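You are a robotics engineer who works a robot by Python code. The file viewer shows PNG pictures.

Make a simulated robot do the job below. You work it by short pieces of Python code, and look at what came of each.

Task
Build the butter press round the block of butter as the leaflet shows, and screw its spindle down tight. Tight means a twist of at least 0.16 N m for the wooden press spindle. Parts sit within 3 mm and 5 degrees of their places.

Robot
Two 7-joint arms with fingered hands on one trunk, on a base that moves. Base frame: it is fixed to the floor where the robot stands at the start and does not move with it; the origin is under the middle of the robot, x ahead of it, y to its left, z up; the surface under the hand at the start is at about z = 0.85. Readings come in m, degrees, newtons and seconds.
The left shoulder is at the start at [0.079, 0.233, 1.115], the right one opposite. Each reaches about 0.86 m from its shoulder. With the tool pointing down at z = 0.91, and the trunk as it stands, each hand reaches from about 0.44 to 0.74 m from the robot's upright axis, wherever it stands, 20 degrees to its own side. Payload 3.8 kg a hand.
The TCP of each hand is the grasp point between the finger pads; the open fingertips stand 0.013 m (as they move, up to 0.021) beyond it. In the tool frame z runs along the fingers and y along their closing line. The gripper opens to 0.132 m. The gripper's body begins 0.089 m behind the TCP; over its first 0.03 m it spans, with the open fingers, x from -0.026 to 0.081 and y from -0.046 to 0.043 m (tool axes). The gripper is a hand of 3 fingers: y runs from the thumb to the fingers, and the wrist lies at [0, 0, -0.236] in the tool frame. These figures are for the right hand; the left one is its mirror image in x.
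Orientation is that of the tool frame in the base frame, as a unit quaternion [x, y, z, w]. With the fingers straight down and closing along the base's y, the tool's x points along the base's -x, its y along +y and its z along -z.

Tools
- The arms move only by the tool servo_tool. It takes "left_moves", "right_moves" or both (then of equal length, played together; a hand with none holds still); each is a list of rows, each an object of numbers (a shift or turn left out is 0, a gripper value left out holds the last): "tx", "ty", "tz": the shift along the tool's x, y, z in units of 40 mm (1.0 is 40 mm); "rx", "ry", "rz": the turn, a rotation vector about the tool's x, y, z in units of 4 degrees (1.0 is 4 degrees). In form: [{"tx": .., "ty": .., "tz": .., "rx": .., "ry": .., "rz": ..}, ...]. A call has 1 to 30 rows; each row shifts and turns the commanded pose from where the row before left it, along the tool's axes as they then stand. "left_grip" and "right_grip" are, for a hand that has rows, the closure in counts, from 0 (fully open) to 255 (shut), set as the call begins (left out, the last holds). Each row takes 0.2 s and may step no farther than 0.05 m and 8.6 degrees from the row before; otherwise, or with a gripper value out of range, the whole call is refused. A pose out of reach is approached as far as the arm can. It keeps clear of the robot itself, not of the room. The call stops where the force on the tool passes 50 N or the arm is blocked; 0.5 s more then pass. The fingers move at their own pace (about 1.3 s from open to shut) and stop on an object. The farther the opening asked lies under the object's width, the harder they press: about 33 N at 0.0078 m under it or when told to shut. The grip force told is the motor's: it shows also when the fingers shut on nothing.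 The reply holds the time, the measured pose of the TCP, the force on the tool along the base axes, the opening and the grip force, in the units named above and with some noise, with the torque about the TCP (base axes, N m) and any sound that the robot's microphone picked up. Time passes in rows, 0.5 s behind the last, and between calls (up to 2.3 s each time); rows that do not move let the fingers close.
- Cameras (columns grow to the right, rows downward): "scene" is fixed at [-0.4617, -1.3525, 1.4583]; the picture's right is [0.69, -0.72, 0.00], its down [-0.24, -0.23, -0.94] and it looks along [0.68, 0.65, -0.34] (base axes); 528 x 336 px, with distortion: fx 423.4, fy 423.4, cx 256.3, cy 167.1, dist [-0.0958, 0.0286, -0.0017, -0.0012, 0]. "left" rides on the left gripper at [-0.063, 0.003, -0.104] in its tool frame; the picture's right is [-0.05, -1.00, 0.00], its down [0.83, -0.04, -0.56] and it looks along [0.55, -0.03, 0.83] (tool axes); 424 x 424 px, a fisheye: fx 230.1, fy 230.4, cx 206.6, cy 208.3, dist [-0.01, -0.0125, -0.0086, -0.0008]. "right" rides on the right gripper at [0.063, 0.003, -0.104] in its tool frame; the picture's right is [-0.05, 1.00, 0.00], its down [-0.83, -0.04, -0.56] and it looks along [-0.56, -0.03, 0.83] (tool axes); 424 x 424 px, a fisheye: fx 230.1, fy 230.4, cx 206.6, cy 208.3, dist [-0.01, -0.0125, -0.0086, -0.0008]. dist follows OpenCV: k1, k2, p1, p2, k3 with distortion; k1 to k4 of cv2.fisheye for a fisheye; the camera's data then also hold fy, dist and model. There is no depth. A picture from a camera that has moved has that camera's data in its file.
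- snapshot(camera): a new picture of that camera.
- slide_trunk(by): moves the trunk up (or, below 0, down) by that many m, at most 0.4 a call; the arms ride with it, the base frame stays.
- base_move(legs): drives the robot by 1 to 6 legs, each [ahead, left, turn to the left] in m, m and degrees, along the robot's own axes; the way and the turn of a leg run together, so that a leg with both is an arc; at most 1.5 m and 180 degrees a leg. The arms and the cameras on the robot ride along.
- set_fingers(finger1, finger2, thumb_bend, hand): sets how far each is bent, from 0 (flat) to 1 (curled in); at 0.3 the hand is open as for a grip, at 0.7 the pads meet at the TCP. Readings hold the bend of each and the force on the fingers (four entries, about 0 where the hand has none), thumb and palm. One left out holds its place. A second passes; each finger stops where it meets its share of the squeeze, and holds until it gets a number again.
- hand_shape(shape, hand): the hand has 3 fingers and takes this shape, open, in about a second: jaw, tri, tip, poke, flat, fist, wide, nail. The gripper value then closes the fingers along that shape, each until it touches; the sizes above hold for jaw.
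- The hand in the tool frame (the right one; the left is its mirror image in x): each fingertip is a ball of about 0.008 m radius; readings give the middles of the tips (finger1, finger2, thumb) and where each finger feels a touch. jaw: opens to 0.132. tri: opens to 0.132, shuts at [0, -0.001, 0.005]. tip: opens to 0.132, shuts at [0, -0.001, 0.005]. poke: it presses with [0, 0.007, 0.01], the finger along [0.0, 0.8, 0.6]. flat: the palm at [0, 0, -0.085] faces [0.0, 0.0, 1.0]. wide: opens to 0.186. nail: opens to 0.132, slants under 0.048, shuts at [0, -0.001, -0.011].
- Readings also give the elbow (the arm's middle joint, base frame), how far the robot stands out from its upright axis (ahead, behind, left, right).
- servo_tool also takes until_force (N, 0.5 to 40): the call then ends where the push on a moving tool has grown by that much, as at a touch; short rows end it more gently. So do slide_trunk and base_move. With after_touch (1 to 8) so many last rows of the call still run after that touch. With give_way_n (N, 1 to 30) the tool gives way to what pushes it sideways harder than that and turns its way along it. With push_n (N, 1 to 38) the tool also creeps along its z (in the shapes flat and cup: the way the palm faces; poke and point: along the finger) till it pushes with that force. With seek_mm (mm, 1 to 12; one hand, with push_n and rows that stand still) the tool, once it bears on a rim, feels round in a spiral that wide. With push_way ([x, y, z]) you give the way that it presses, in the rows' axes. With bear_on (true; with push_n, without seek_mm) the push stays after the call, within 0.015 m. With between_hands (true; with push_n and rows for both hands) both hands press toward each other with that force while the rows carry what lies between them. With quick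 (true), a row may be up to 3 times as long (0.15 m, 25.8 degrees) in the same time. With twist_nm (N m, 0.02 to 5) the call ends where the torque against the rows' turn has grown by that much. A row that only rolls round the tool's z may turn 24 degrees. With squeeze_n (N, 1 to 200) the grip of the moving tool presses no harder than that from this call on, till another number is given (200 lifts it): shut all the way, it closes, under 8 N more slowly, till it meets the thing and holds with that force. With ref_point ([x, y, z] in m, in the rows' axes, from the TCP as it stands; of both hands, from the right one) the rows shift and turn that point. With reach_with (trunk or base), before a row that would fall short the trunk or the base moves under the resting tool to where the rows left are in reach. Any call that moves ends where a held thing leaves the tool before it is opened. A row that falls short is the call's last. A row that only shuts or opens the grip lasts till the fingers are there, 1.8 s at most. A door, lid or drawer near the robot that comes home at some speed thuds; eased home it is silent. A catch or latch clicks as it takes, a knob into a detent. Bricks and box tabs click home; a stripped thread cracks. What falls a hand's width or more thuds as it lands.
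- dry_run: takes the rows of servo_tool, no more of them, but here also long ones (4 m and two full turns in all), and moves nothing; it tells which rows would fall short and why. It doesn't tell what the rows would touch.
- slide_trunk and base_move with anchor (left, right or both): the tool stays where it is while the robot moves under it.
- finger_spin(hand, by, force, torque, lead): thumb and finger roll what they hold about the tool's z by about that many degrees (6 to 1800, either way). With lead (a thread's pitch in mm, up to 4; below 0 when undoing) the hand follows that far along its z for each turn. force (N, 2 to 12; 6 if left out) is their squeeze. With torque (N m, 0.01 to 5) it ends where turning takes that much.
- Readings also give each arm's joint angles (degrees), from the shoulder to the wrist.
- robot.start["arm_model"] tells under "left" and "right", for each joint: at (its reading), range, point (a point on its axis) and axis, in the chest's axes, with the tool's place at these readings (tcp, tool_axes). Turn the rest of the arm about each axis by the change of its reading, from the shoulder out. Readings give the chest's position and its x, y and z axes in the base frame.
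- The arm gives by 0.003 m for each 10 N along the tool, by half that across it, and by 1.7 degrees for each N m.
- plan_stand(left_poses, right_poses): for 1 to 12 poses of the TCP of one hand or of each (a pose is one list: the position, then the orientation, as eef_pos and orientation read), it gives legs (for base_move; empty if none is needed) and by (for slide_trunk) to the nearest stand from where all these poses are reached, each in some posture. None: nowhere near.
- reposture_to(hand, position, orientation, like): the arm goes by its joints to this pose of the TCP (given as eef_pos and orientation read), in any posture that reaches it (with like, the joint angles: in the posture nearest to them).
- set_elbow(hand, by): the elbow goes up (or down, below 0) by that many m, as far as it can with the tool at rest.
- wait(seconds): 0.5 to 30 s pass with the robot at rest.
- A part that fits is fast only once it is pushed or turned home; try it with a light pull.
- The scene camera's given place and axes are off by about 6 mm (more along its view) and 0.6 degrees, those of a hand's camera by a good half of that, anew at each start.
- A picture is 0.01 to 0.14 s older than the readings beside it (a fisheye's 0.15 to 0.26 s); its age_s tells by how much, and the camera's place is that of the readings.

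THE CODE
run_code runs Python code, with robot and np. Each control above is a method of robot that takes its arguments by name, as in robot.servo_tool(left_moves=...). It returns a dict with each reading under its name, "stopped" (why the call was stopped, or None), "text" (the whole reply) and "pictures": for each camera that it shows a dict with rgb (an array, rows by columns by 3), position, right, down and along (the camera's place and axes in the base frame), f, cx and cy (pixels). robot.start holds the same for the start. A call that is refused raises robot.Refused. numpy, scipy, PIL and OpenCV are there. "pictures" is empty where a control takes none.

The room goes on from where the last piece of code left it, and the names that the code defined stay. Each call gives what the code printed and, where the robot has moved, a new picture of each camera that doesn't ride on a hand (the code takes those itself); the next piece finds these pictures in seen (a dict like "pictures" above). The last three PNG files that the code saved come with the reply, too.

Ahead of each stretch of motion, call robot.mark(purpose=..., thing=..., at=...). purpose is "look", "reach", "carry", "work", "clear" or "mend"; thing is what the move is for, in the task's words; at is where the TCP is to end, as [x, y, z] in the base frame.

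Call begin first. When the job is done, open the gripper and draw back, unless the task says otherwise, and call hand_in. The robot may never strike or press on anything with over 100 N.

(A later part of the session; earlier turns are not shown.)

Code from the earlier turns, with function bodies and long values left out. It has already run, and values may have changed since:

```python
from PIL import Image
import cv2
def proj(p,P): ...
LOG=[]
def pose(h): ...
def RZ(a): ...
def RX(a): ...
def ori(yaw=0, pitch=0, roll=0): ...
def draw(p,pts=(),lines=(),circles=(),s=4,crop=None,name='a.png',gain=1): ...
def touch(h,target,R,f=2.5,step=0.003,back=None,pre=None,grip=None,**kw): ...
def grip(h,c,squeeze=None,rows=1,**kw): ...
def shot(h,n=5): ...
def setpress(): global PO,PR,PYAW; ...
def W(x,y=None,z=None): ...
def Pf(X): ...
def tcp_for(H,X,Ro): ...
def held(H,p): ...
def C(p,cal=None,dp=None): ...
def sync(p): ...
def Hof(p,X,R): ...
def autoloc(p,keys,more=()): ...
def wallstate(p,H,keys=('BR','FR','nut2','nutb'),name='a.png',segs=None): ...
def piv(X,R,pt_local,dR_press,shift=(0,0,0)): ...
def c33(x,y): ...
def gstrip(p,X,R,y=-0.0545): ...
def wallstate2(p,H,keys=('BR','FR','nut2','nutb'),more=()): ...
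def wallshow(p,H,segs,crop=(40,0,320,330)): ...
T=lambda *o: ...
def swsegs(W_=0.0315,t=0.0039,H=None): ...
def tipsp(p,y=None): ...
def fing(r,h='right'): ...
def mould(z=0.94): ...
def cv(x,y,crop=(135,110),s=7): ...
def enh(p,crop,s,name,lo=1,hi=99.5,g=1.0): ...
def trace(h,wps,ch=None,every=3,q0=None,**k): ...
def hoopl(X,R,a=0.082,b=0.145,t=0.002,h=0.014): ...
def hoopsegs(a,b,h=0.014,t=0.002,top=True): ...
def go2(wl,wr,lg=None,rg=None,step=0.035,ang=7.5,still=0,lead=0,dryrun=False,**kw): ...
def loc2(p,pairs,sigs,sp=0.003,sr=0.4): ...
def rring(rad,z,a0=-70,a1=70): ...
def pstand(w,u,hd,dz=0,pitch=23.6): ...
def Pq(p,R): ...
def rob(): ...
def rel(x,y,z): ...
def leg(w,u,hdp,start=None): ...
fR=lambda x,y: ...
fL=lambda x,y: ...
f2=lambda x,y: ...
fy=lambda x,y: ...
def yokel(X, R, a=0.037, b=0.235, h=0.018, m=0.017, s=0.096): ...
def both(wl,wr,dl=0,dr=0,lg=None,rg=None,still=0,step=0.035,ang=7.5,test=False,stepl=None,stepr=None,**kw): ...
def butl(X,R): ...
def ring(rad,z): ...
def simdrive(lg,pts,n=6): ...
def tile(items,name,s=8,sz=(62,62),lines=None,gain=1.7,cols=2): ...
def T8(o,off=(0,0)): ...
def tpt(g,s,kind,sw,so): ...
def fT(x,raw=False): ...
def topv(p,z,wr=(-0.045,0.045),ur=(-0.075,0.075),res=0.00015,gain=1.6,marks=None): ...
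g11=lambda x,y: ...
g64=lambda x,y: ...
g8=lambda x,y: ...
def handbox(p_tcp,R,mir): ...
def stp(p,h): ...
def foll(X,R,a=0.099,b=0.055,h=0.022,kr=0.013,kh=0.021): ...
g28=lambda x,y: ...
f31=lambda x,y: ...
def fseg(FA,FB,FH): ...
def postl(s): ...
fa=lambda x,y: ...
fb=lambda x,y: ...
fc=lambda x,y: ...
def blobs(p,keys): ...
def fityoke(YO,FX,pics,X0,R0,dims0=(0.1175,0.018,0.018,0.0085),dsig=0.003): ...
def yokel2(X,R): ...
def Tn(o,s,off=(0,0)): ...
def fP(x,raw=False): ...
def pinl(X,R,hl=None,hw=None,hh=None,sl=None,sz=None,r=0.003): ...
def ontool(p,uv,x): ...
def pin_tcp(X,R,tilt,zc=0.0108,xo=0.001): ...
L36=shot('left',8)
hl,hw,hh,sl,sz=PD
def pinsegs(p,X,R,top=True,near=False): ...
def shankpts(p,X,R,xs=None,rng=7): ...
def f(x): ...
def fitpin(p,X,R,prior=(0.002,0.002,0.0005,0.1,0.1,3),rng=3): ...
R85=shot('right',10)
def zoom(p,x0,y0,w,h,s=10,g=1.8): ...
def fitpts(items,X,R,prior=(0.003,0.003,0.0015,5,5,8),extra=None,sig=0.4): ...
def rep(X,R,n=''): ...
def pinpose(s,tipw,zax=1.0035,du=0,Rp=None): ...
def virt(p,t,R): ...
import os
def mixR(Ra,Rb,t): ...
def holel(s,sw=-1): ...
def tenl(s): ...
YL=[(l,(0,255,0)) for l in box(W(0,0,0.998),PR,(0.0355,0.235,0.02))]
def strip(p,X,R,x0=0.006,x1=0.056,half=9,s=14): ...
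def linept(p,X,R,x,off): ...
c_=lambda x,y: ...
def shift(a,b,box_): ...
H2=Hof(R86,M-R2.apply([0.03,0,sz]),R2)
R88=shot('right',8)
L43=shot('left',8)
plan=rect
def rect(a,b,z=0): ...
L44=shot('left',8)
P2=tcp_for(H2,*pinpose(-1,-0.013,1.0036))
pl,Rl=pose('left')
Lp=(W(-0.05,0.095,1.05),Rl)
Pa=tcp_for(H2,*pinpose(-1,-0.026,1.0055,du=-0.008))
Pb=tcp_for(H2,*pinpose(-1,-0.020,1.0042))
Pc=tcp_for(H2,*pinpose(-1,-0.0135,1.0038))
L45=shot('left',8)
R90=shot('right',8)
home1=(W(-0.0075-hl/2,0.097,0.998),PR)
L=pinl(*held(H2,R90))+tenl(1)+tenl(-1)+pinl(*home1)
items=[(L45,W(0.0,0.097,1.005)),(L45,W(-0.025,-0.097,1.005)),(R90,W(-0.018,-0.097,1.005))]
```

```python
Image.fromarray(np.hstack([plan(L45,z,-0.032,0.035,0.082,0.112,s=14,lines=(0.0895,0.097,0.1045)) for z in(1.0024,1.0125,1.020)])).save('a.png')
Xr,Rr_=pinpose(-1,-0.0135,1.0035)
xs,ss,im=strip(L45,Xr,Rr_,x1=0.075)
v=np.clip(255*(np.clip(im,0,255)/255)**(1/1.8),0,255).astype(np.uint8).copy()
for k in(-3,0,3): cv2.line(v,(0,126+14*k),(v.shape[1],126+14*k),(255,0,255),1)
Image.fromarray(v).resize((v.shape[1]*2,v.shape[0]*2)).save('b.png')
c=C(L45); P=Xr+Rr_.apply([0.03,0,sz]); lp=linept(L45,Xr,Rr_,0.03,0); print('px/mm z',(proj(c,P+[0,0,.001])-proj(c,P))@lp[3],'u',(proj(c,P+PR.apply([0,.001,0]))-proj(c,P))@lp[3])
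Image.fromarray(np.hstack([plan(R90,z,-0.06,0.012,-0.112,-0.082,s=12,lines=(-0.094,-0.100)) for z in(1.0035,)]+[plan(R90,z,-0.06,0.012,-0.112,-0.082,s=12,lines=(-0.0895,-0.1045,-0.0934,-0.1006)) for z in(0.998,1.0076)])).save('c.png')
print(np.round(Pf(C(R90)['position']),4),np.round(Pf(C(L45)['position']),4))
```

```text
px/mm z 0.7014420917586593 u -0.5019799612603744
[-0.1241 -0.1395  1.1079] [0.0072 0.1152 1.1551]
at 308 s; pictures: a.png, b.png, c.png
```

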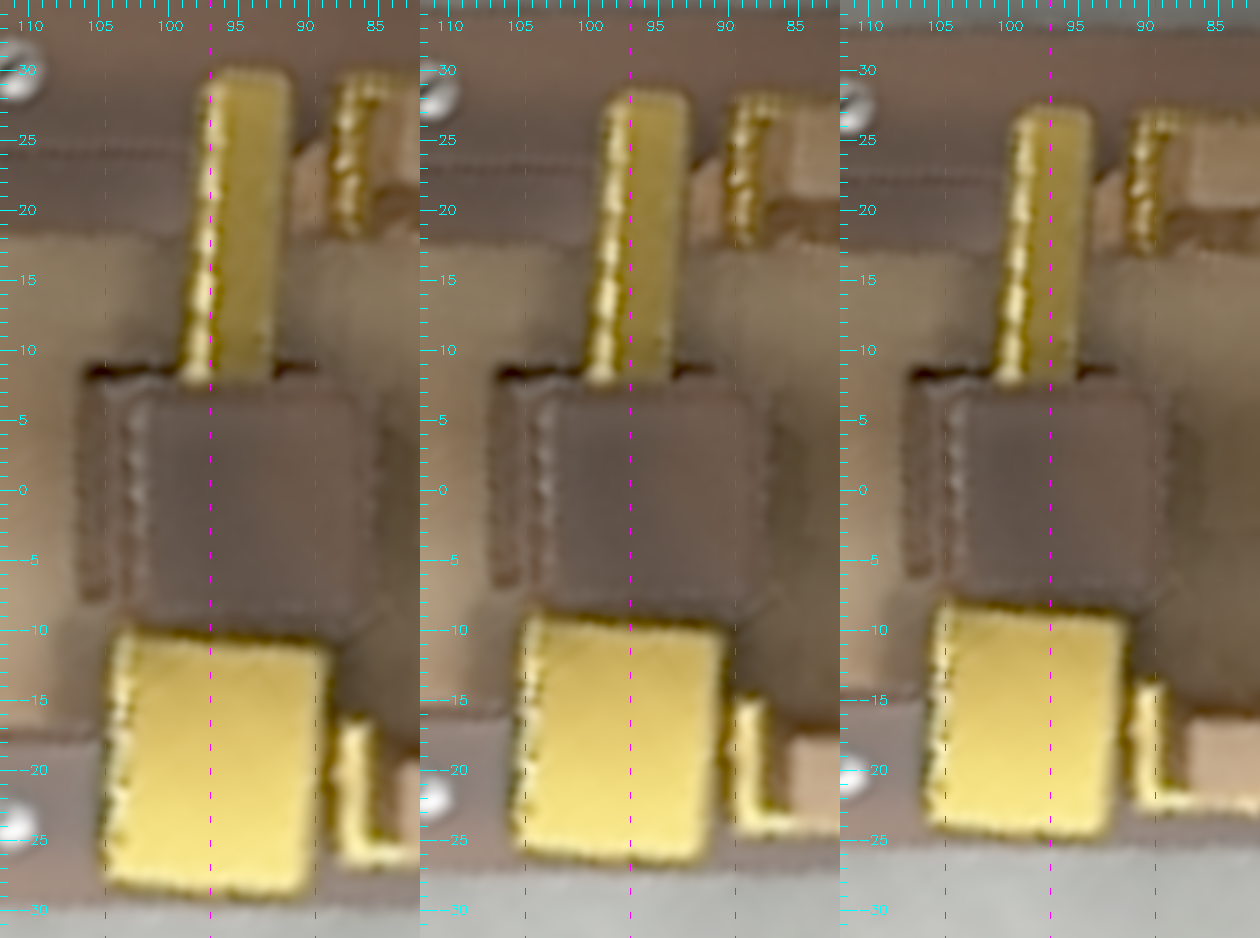

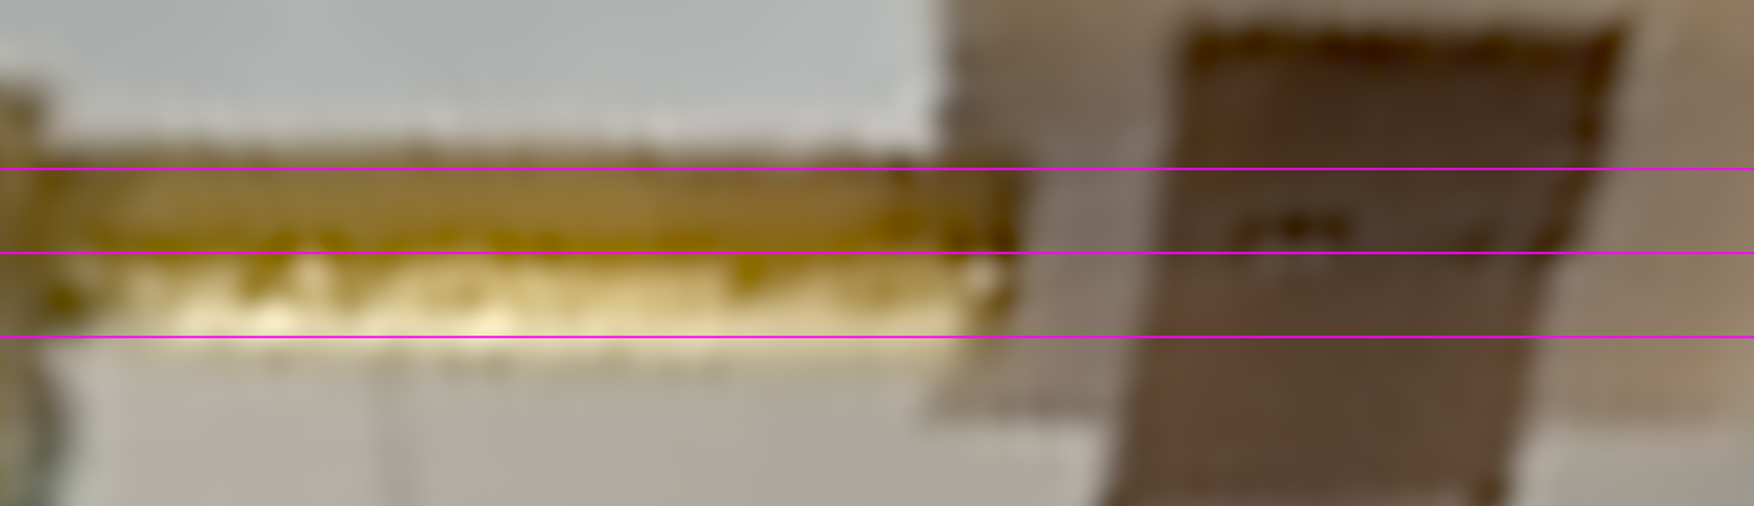

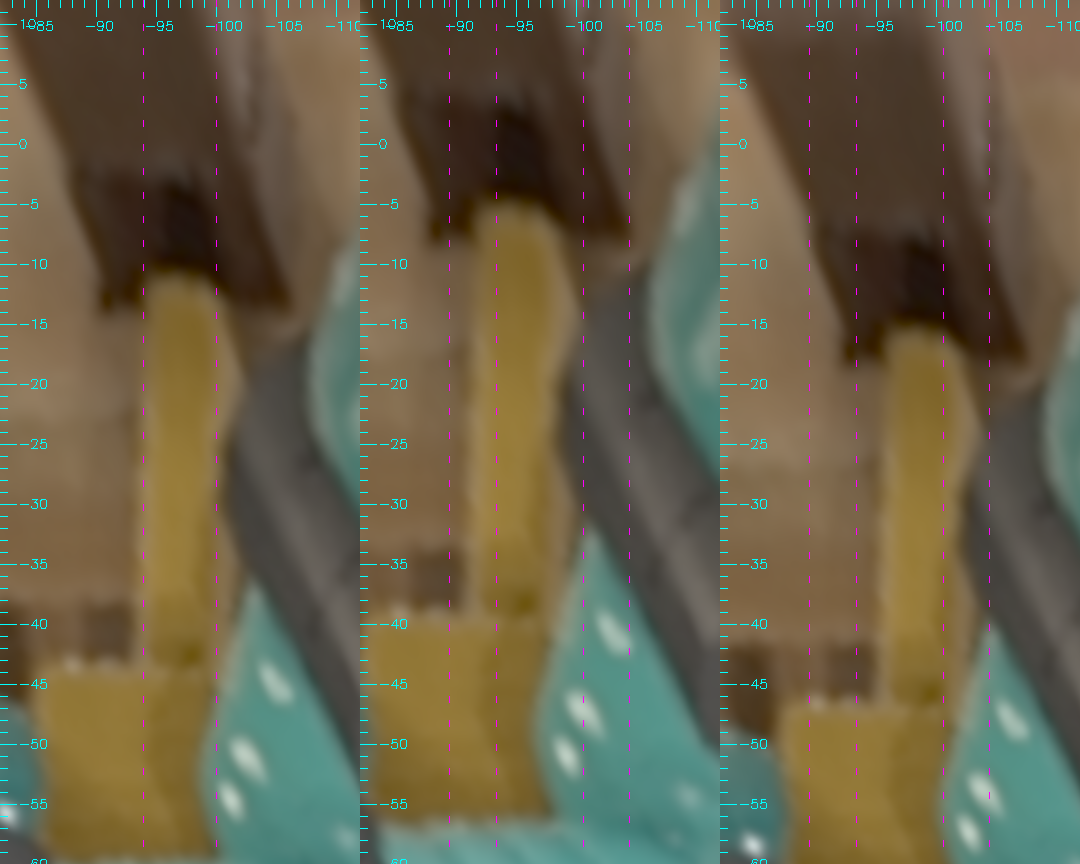

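```python
X,R=held(H2,R90)
Xn,Rn=pinpose(-1,-0.0128,1.0035,du=-0.0004,Rp=PR*RZ(-1.2)); H2=Hof(R90,Xn,Rn)
sync(R90)
Pa=tcp_for(H2,*pinpose(-1,-0.0105,1.0035,du=-0.0001)); Pe=tcp_for(H2,*pinpose(-1,0.0345,1.0035,du=-0.0001))
robot.mark(purpose='work',thing='pin',at=[float(v) for v in Pe[0]])
r=touch('right',Pe[0],Pe[1],f=4.0,step=0.003,pre=[Pa])
print(r['right_fingertips'],r['right_finger forces'],r['right_touch'])
L46=shot('left',8);R91=shot('right',8);L46['name']='L46';R91['name']='R91'
autoloc(L46,['FL','BL','BR','nut2','bar']); autoloc(R91,['FR','nutb'])
rep(*held(H2,R91))
L=pinl(*held(H2,R91))+tenl(-1)
items=[(L46,W(0.0,-0.097,1.005)),(R91,W(-0.0,-0.097,1.005))]
tile(items,'a.png',s=7,sz=(90,90),lines=L); tile(items,'b.png',s=7,sz=(90,90),lines=[])
Image.fromarray(np.vstack([np.array(Image.open(n)) for n in('a.png','b.png')])).save('a.png'); os.remove('b.png')
```

```text
right t 312.2 stop stopped in row 16 (right hand): the force on the tool changed by as much as was asked; the commanded pose now lies on the row's line, as far along as the tool got p [ 0.3664 -0.69    1.0147] q [-0.186  0.981  0.049  0.027] F [-0.5, 1.7, -0.5] M [-0.01, 0.0, 0.03] open 0.0025 gf 17.8 J [135.8, 82.5, -96.5, 105.8, -61.6, 85.1, 89.0]
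  !! ["stopped in row 16 (right hand): the force on the tool changed by as much as was asked; the commanded pose now lies on the row's line, as far along as the tool got"]
[[0.0118, -0.0018, 0.0006], [-0.0116, 0.0125, 0.005], [0.0005, -0.0101, 0.0043]] [0.0, 15.2, 0.0, 0.0, 15.2, 0.0] [None, [-0.0088, 0.0075, 0.0054], [-0.003, -0.0038, 0.0043]]
localize [0.94 0.21 1.38] [-0.07 -0.05  0.13] res [ 0.4 -0.   0.3 -0.1 -0.7  0.6 -0.1  0.2 -0.2 -0.5]
localize [0.11 0.36 0.21] [-0.05  0.02 -0.  ] res [ 0.1  0.2 -0.1 -0.1]
 [-0.017  -0.0978  1.001 ] [ 0.  -0.2  0.2] tip [ 0.0299 -0.0976  1.0055]
L46 (334, 201)
R91 (153, 179)
L46 (334, 201)
R91 (153, 179)
at 312 s; pictures: scene, a.png
```

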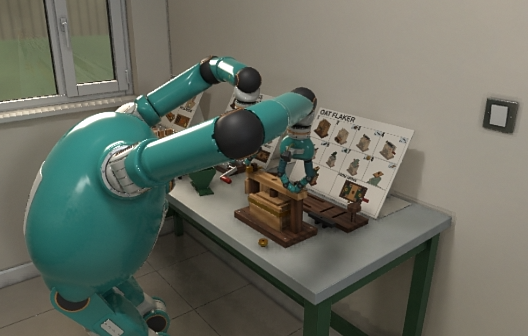

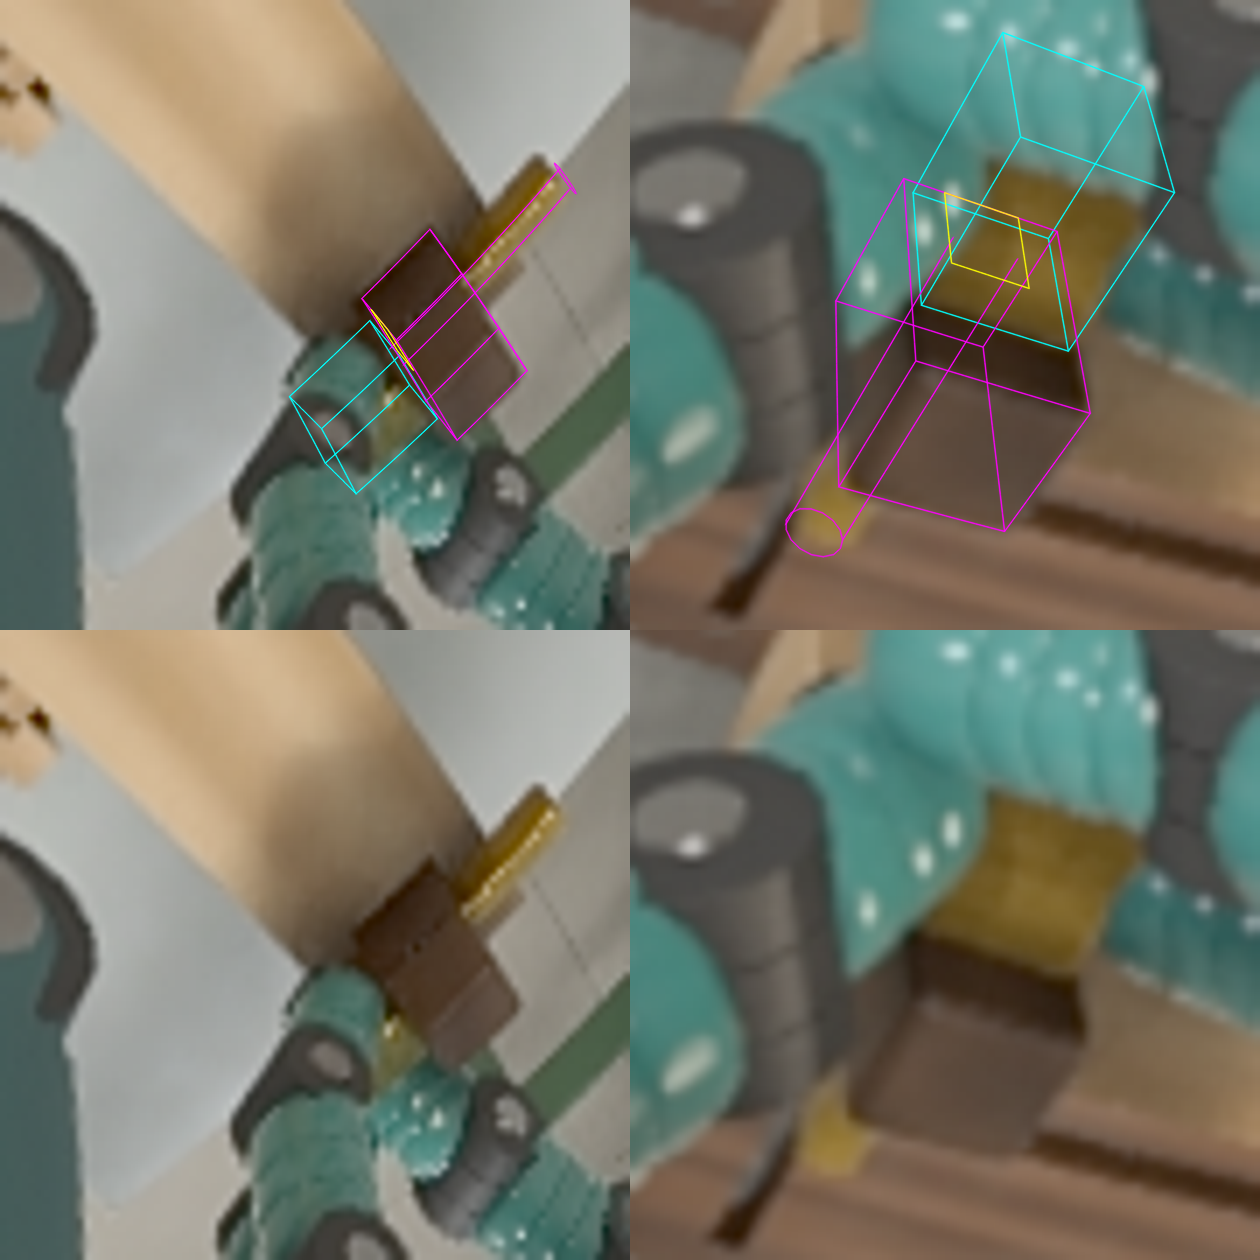

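```python
sync(R91); p0,R0=pose('right')
r=touch('right',p0+PR.apply([0.0045,0.0008,0]),R0,f=6.0,step=0.001)
print(r['right_fingertips'],r['right_finger forces'],r['right_touch'],PR.inv().apply(r['right_force'] if 'right_force' in r else [0,0,0]))
L47=shot('left',8);R92=shot('right',8);L47['name']='L47';R92['name']='R92'
L47['dp']=L46['dp']; autoloc(R92,['FR','nutb'])
rep(*held(H2,R92))
Image.fromarray(np.hstack([plan(R92,z,-0.03,0.04,-0.112,-0.082,s=12,lines=(-0.0895,-0.097,-0.1045)) for z in(1.0035,1.0136,1.02)]+[plan(L47,1.0035,-0.03,0.04,-0.112,-0.082,s=12,lines=(-0.097,))])).save('a.png')
print([k for k in r.keys() if k.startswith('right')])
```

```text
right t 313.8 stop stopped in row 5 (right hand): the force on the tool changed by as much as was asked; the commanded pose now lies on the row's line, as far along as the tool got p [ 0.3667 -0.69    1.015 ] q [-0.186  0.981  0.048  0.026] F [-2.8, 1.8, 0.9] M [-0.02, 0.02, 0.02] open 0.0017 gf 18.0 J [135.7, 82.4, -96.4, 105.5, -61.6, 85.3, 89.1]
  !! ["stopped in row 5 (right hand): the force on the tool changed by as much as was asked; the commanded pose now lies on the row's line, as far along as the tool got"]
[[0.0118, -0.0018, 0.0006], [-0.0116, 0.0125, 0.005], [0.0005, -0.0093, 0.004]] [0.0, 15.5, 0.0, 0.0, 17.9, 0.0] [None, [-0.0085, 0.0083, 0.0054], [-0.0006, -0.0044, 0.006]] [0. 0. 0.]
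localize [0.12 0.34 0.13] [-0.04  0.02 -0.01] res [ 0.1  0.2 -0.  -0.1]
 [-0.0167 -0.0978  1.0014] [-0.  -0.1  0.2] tip [ 0.0302 -0.0976  1.0058]
['right_eef_pos', 'right_orientation', 'right_ft_force', 'right_moment', 'right_opening', 'right_grasp_force', 'right_shape', 'right_bend', 'right_finger forces', 'right_fingertips', 'right_touch', 'right_joint angles', 'right_elbow', "right joints allow a turn about the tool's z of"]
at 314 s; pictures: scene, a.png
```

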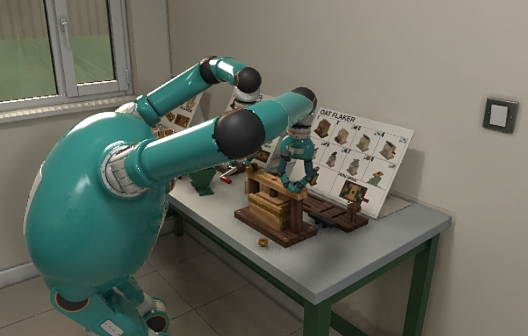

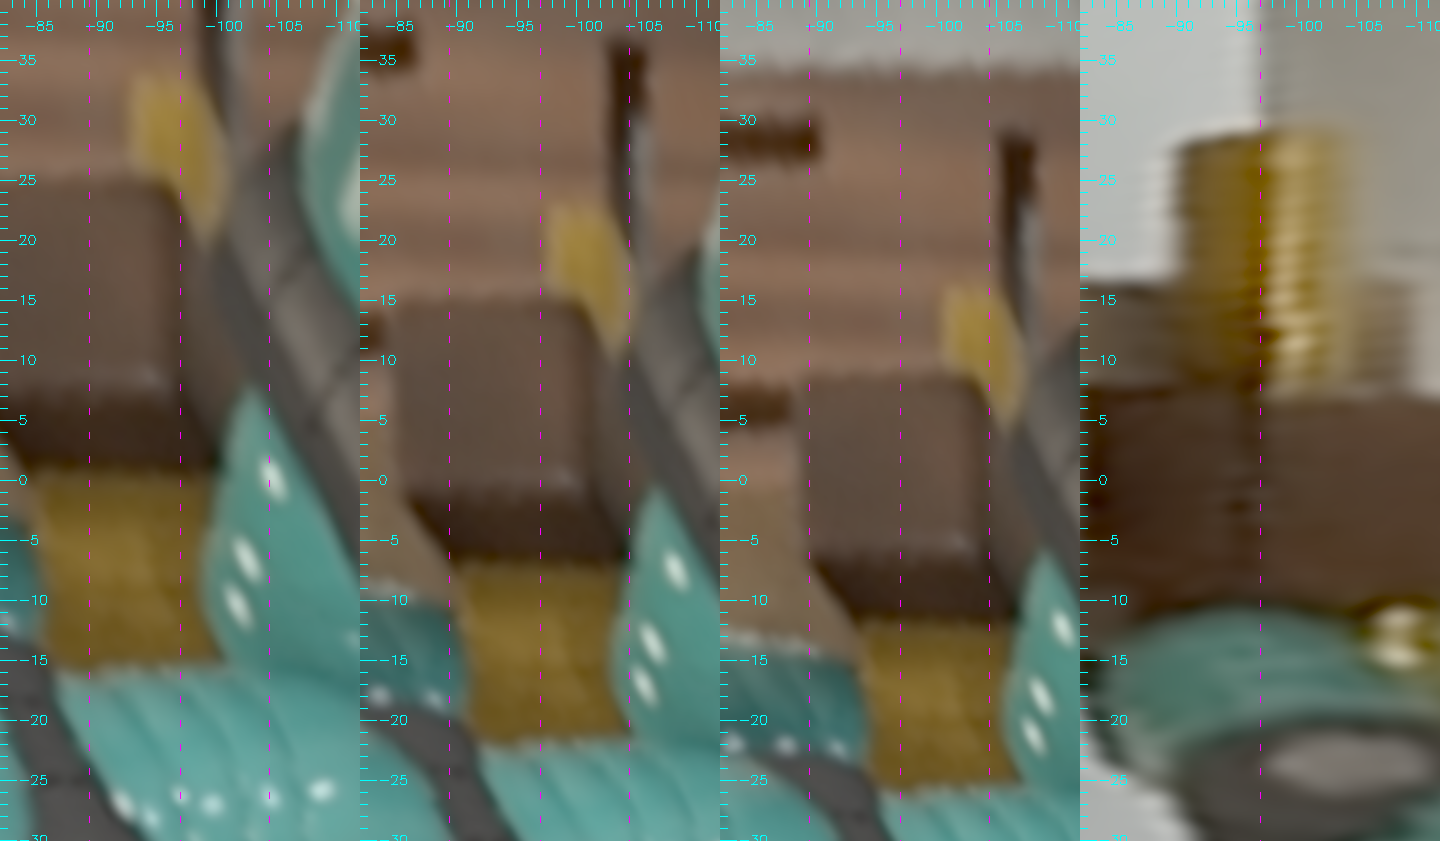

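```python
robot.mark(purpose='clear',thing='pin',at=[float(v) for v in pose('right')[0]+[0,0,0.04]])
r=grip('right',255,squeeze=4,rows=2)
r=grip('right',208,rows=2)
L48=shot('left',8);R93=shot('right',8);L48['name']='L48';R93['name']='R93'
L48['dp']=L46['dp']; autoloc(R93,['FR','nutb'])
Image.fromarray(np.hstack([plan(R93,z,-0.04,0.04,-0.117,-0.077,s=10,lines=(-0.0895,-0.097,-0.1045)) for z in(1.0024,1.0125,1.02)]+[plan(L48,1.0024,-0.04,0.04,-0.117,-0.077,s=10,lines=(-0.097,))])).save('a.png')
```

```text
right t 314.6 stop None p [ 0.3668 -0.6904  1.015 ] q [-0.186  0.981  0.048  0.026] F [-2.7, 1.4, 0.9] M [-0.03, 0.03, 0.01] open 0.0022 gf 5.6 J [135.7, 82.4, -96.4, 105.5, -61.6, 85.3, 89.0]
  tips [[0.0117, 0.001, 0.0018], [-0.0117, 0.0147, 0.0069], [-0.0004, -0.0097, 0.0038]] ff [1.4, 7.4, 0.0, 0.0, 7.4, 0.0]
right t 316.1 stop None p [ 0.3689 -0.692   1.0158] q [-0.186  0.981  0.049  0.027] F [-0.5, 0.5, 0.2] M [-0.02, 0.0, 0.0] open 0.025 gf 0.1 J [135.7, 82.3, -96.4, 105.4, -61.6, 85.2, 89.0]
  tips [[0.0119, 0.0209, 0.0055], [-0.0123, 0.0203, 0.0048], [-0.0004, -0.0222, 0.0038]] ff [0.0, 0.0, 0.0, 0.0, 0.0, 0.1]
localize [ 0.13 -0.14 -0.23] [ 0.03  0.02 -0.  ] res [-0.   0.1  0.1 -0.2]
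at 316 s; pictures: scene, a.png
```

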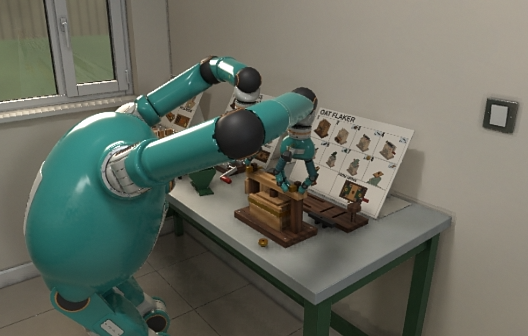

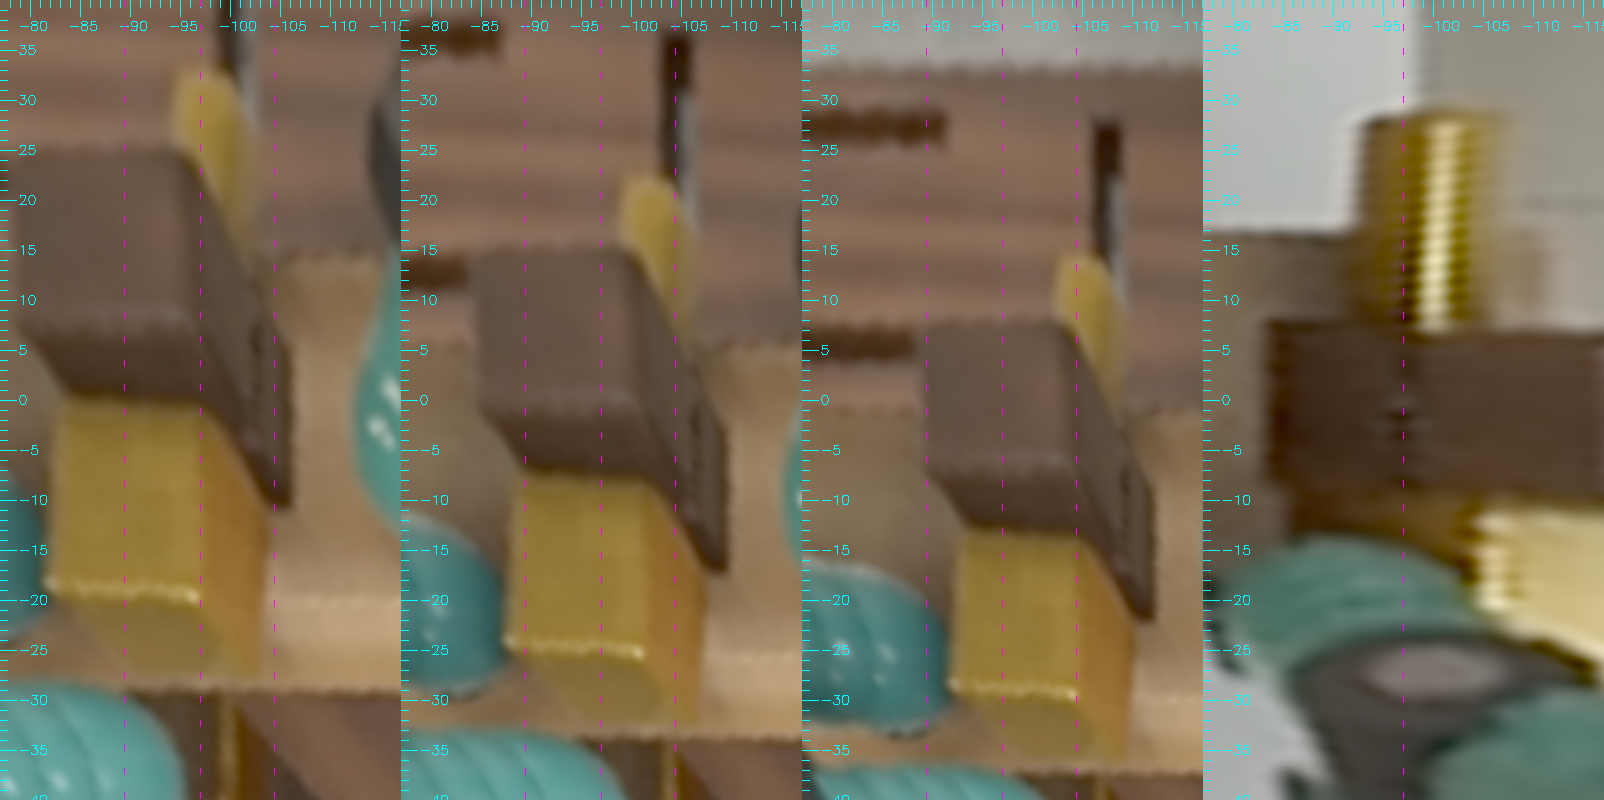

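```python
for p in(R92,R93): print(p['name'],np.round(Pf(tipsp(p))*1e3,1).tolist(),p['st']['right_bend'])
for p in(L43,L44): print(p['name'],np.round(Pf(tipsp(p))*1e3,1).tolist())
print([(l.get('right_opening'),l.get('right_fingertips')) for l in LOG if l.get('right_opening',1)<0.024 and l.get('right_grasp_force',9)<0.5][-6:])
draw(C(R93),circles=[(t,0.008) for t in tipsp(R93)],lines=pinl(W(-0.0165,-0.097,0.998),PR),s=7,crop=(140,150,280,270),name='a.png',gain=1.7)
```

```text
R92 [[-30.8, -110.7, 1014.6], [-17.3, -86.5, 1013.0], [-17.2, -111.4, 1011.3]] [0.75, 0.67, 0.7]
R93 [[-40.3, -90.7, 1010.0], [-18.9, -79.6, 1012.4], [-8.5, -122.3, 1008.9]] [0.62, 0.62, 0.62]
L43 [[-17.0, 109.8, 1013.1], [-30.5, 84.9, 1015.3], [-16.6, 84.2, 1011.2]]
L44 [[-16.6, 108.0, 1011.6], [-31.1, 84.0, 1015.2], [-17.2, 83.3, 1011.1]]
[(0.0171, [[0.0122, 0.0177, 0.0061], [-0.0116, 0.0169, 0.0053], [0.0001, -0.0173, 0.004]]), (0.015, [[0.012, 0.0151, 0.0046], [-0.0119, 0.0153, 0.0044], [-0.0006, -0.0161, 0.0037]])]
at 316 s; pictures: a.png
```

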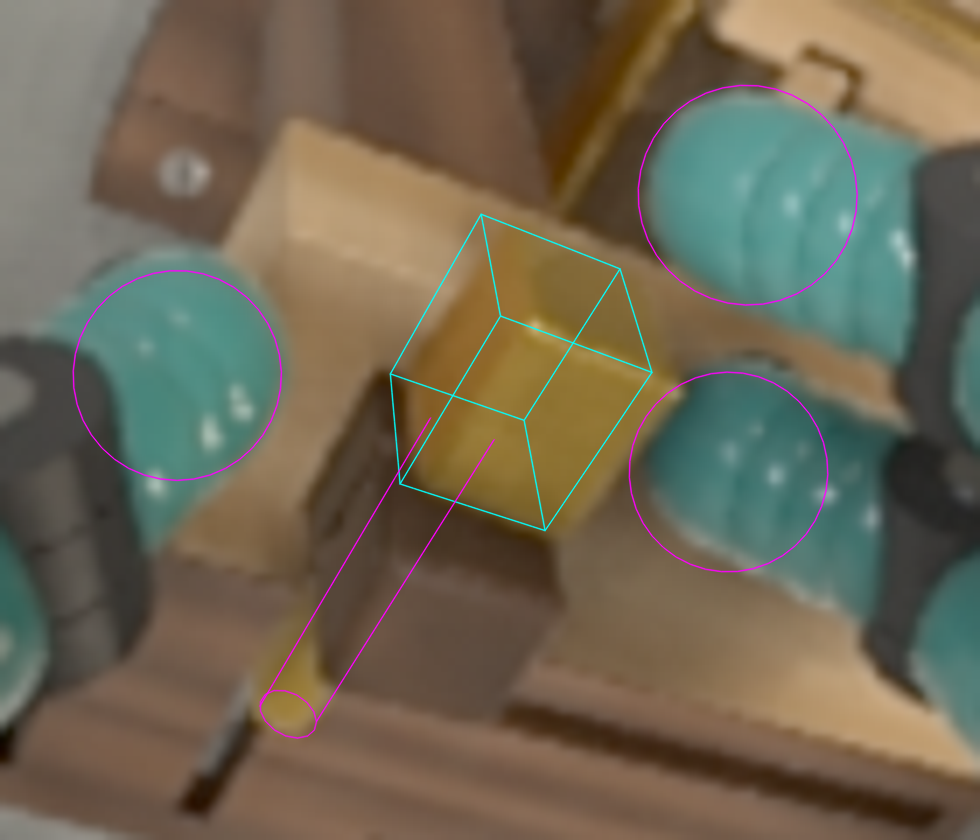

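```python
robot.mark(purpose='mend',thing='pin',at=[float(v) for v in pose('right')[0]])
r=grip('right',223,rows=2)
R94=shot('right',8);R94['name']='R94'; autoloc(R94,['FR','nutb']); L49=shot('left',8); L49['name']='L49'; L49['dp']=L46['dp']
Image.fromarray(np.hstack([plan(R94,z,-0.04,0.04,-0.117,-0.077,s=10,lines=(-0.0905,-0.097,-0.1035)) for z in(1.0024,1.0125,1.02)]+[plan(L49,1.0024,-0.04,0.04,-0.117,-0.077,s=10,lines=(-0.097,))])).save('a.png')
```

```text
right t 317.4 stop None p [ 0.3688 -0.6918  1.0159] q [-0.186  0.981  0.049  0.027] F [0.3, 1.1, 0.0] M [-0.04, 0.0, -0.03] open 0.0169 gf 0.0 J [135.7, 82.3, -96.4, 105.5, -61.6, 85.2, 89.0]
  tips [[0.0121, 0.0157, 0.0035], [-0.0116, 0.0154, 0.005], [-0.0003, -0.0144, 0.0026]] ff [0.0, 0.3, 0.0, 0.1, 0.1, 0.1]
localize [ 0.24 -0.25 -0.24] [ 0.04  0.04 -0.  ] res [ 0.1  0.1  0.  -0.2]
at 318 s; pictures: scene, a.png
```

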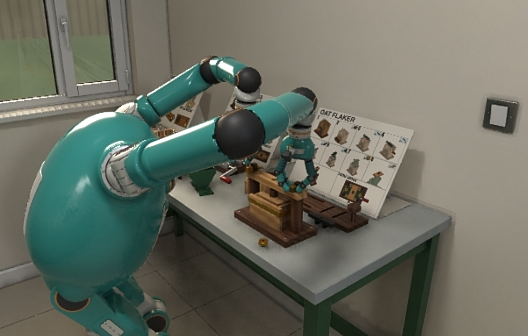

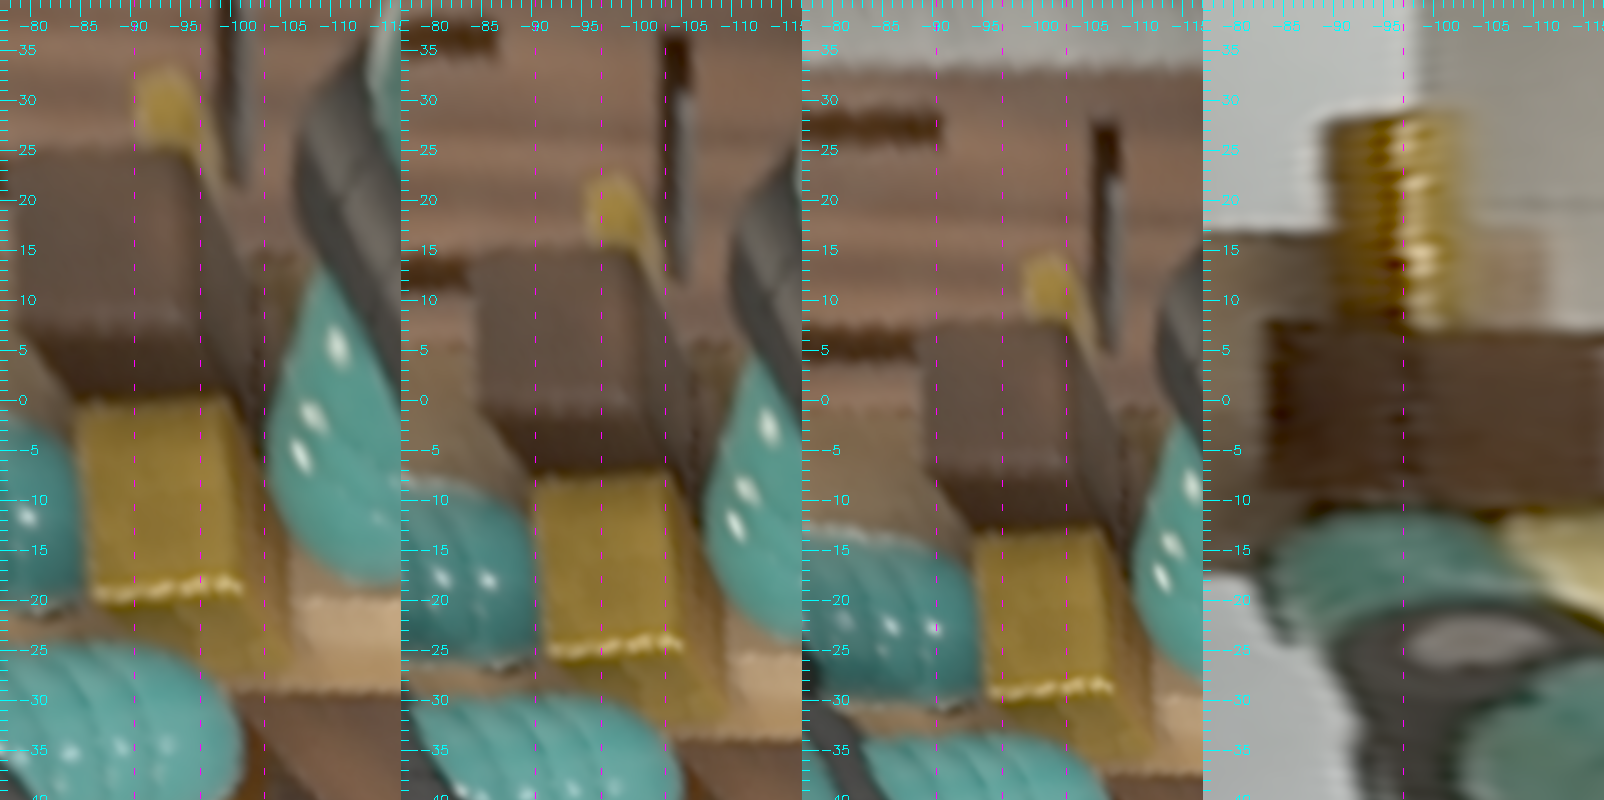

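```python
sync(R94); sync(L49); pr,Rr=pose('right')
Rl=PR*RX(1.5)*ori(29.6); f1=np.array([-0.0117,0.0211,0.0050])
tl=W(-0.019,0.1155,1.0105)-Rl.apply(f1)
print(np.round(Pf(tl+Rl.apply([0,-0.0225,0.004])),4),np.round(Pf(tl),4))
robot.mark(purpose='mend',thing='pins',at=[float(v) for v in tl])
r=both([(tl+PR.apply([-0.003,0,0.016]),Rl),(tl,Rl)],[(pr+PR.apply([0,0.0033,0]),Rr)],stepl=0.01,stepr=0.001,ang=3,still=3,until_force=4)
print(r['left_fingertips'],r['left_finger forces'],r['right_fingertips'],r['right_finger forces'])
R95=shot('right',8);R95['name']='R95'; autoloc(R95,['FR','nutb']); L50=shot('left',8); L50['name']='L50'; autoloc(L50,['BL','nut2','bar'])
print(np.round(Pf(tipsp(R94))*1e3,1).tolist(),np.round(Pf(tipsp(R95))*1e3,1).tolist(),np.round(Pf(tipsp(L50))*1e3,1).tolist())
def pinview(pR,pL,name='a.png'):
    ims=[]
    if pR is not None: ims+=[plan(pR,z,-0.04,0.04,-0.115,-0.079,s=10,lines=(-0.0905,-0.097,-0.1035)) for z in(1.0024,1.0125)]
    if pL is not None: ims+=[plan(pL,z,-0.04,0.04,0.079,0.115,s=10,lines=(0.0905,0.097,0.1035)) for z in(1.0024,1.0125)]
    Image.fromarray(np.hstack(ims)).save(name)
pinview(R95,L50)
```

```text
[-0.0076  0.0718  1.0104] [-0.0188  0.0913  1.0149]
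left t 320.6 stop None p [ 0.3959 -0.4973  1.015 ] q [-0.187   0.9823  0.013   0.004 ] F [0.3, -0.1, 0.2] M [0.0, 0.01, 0.03] open 0.0254 gf 0.2 J [138.1, 36.8, -83.1, 95.8, -63.3, 87.7, 47.2]
right t 320.6 stop None p [ 0.3691 -0.6859  1.015 ] q [-0.186  0.981  0.048  0.027] F [-0.2, -0.9, 1.0] M [-0.05, -0.02, -0.01] open 0.0179 gf 0.1 J [135.8, 82.0, -96.2, 105.9, -61.6, 85.0, 89.8]
[[-0.0119, 0.02, 0.005], [0.0111, 0.0209, 0.0044], [0.0002, -0.0217, 0.0038]] [0.0, 0.1, 0.0, 0.0, 0.0, 0.0] [[0.0121, 0.0166, 0.0051], [-0.0116, 0.0154, 0.005], [-0.0001, -0.0164, 0.003]] [0.1, 0.0, 0.0, 0.1, 1.3, 0.0]
localize [-0.17  0.15  0.04] [-0.02 -0.01 -0.03] res [ 0.   0.2 -0.  -0.2]
localize [ 0.7  -0.32  0.6 ] [ 0.01  0.01 -0.01] res [ 0.4 -0.1 -0.1  0.4 -0.2 -0.3]
[[-38.1, -95.4, 1011.6], [-17.3, -84.0, 1011.8], [-12.6, -115.6, 1010.8]] [[-38.5, -90.9, 1011.3], [-17.3, -80.5, 1013.0], [-11.8, -113.9, 1011.5]] [[-18.5, 114.9, 1011.9], [-39.0, 104.3, 1012.2], [-8.4, 72.6, 1011.9]]
at 321 s; pictures: scene, a.png
```

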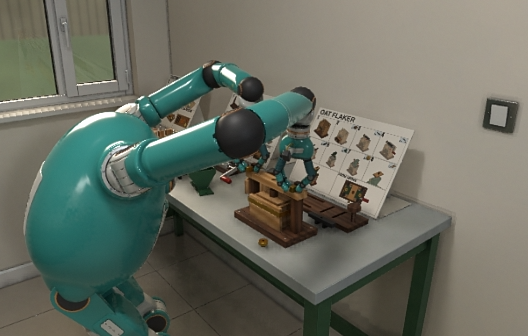

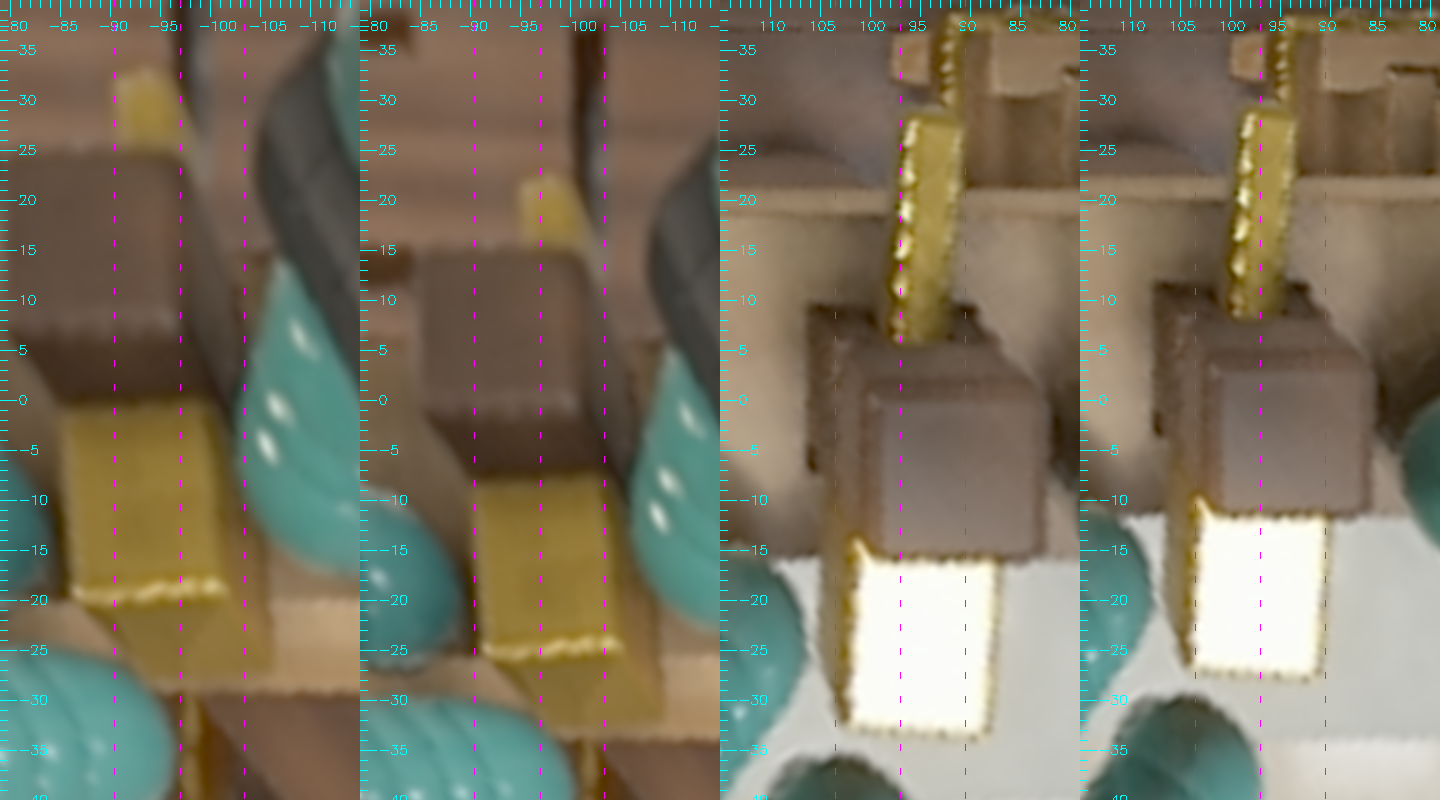

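```python
sync(R95); sync(L50); pr,Rr=pose('right'); pl,Rl=pose('left')
r=both([(pl+PR.apply([0,-0.0046,-0.0008]),Rl)],[(pr+PR.apply([-0.007,0.0,0.0005]),Rr),(pr+PR.apply([-0.007,0.0026,0.0005]),Rr)],stepl=0.001,stepr=0.002,ang=3,still=3,until_force=4)
print(r['left_finger forces'],r['right_finger forces'])
R96=shot('right',8);R96['name']='R96'; autoloc(R96,['FR','nutb']); L51=shot('left',8); L51['name']='L51'; autoloc(L51,['BL','nut2','bar'])
print(np.round(Pf(tipsp(R96))*1e3,1).tolist(),np.round(Pf(tipsp(L51))*1e3,1).tolist())
pinview(R96,L51)
```

```text
left t 322.6 stop None p [ 0.3944 -0.5025  1.0168] q [-0.187   0.9823  0.013   0.004 ] F [0.6, -0.5, 1.1] M [0.0, 0.01, 0.0] open 0.0255 gf 0.0 J [138.1, 35.9, -83.2, 94.7, -63.4, 87.8, 47.0]
right t 322.6 stop None p [ 0.3616 -0.683   1.0166] q [-0.185   0.9812  0.048   0.027 ] F [0.4, -0.4, 0.4] M [-0.01, 0.01, -0.01] open 0.0162 gf 0.0 J [136.0, 83.1, -95.9, 107.5, -61.5, 85.1, 90.5]
[0.2, 0.1, 0.1, 0.1, 0.1, 0.1] [0.1, 0.0, 0.0, 0.0, 0.4, 0.0]
localize [0.39 0.67 0.04] [-0.07  0.05  0.02] res [-0.1  0.4  0.2 -0.2]
localize [ 1.47 -0.25  0.16] [0.02 0.07 0.05] res [ 0.3 -0.2  0.1  0.5 -0.1 -0.3]
[[-46.1, -88.8, 1011.0], [-24.8, -78.3, 1012.7], [-18.5, -112.4, 1010.0]] [[-19.8, 111.0, 1010.2], [-39.2, 99.2, 1010.4], [-9.1, 68.0, 1009.9]]
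at 323 s; pictures: scene, a.png
```

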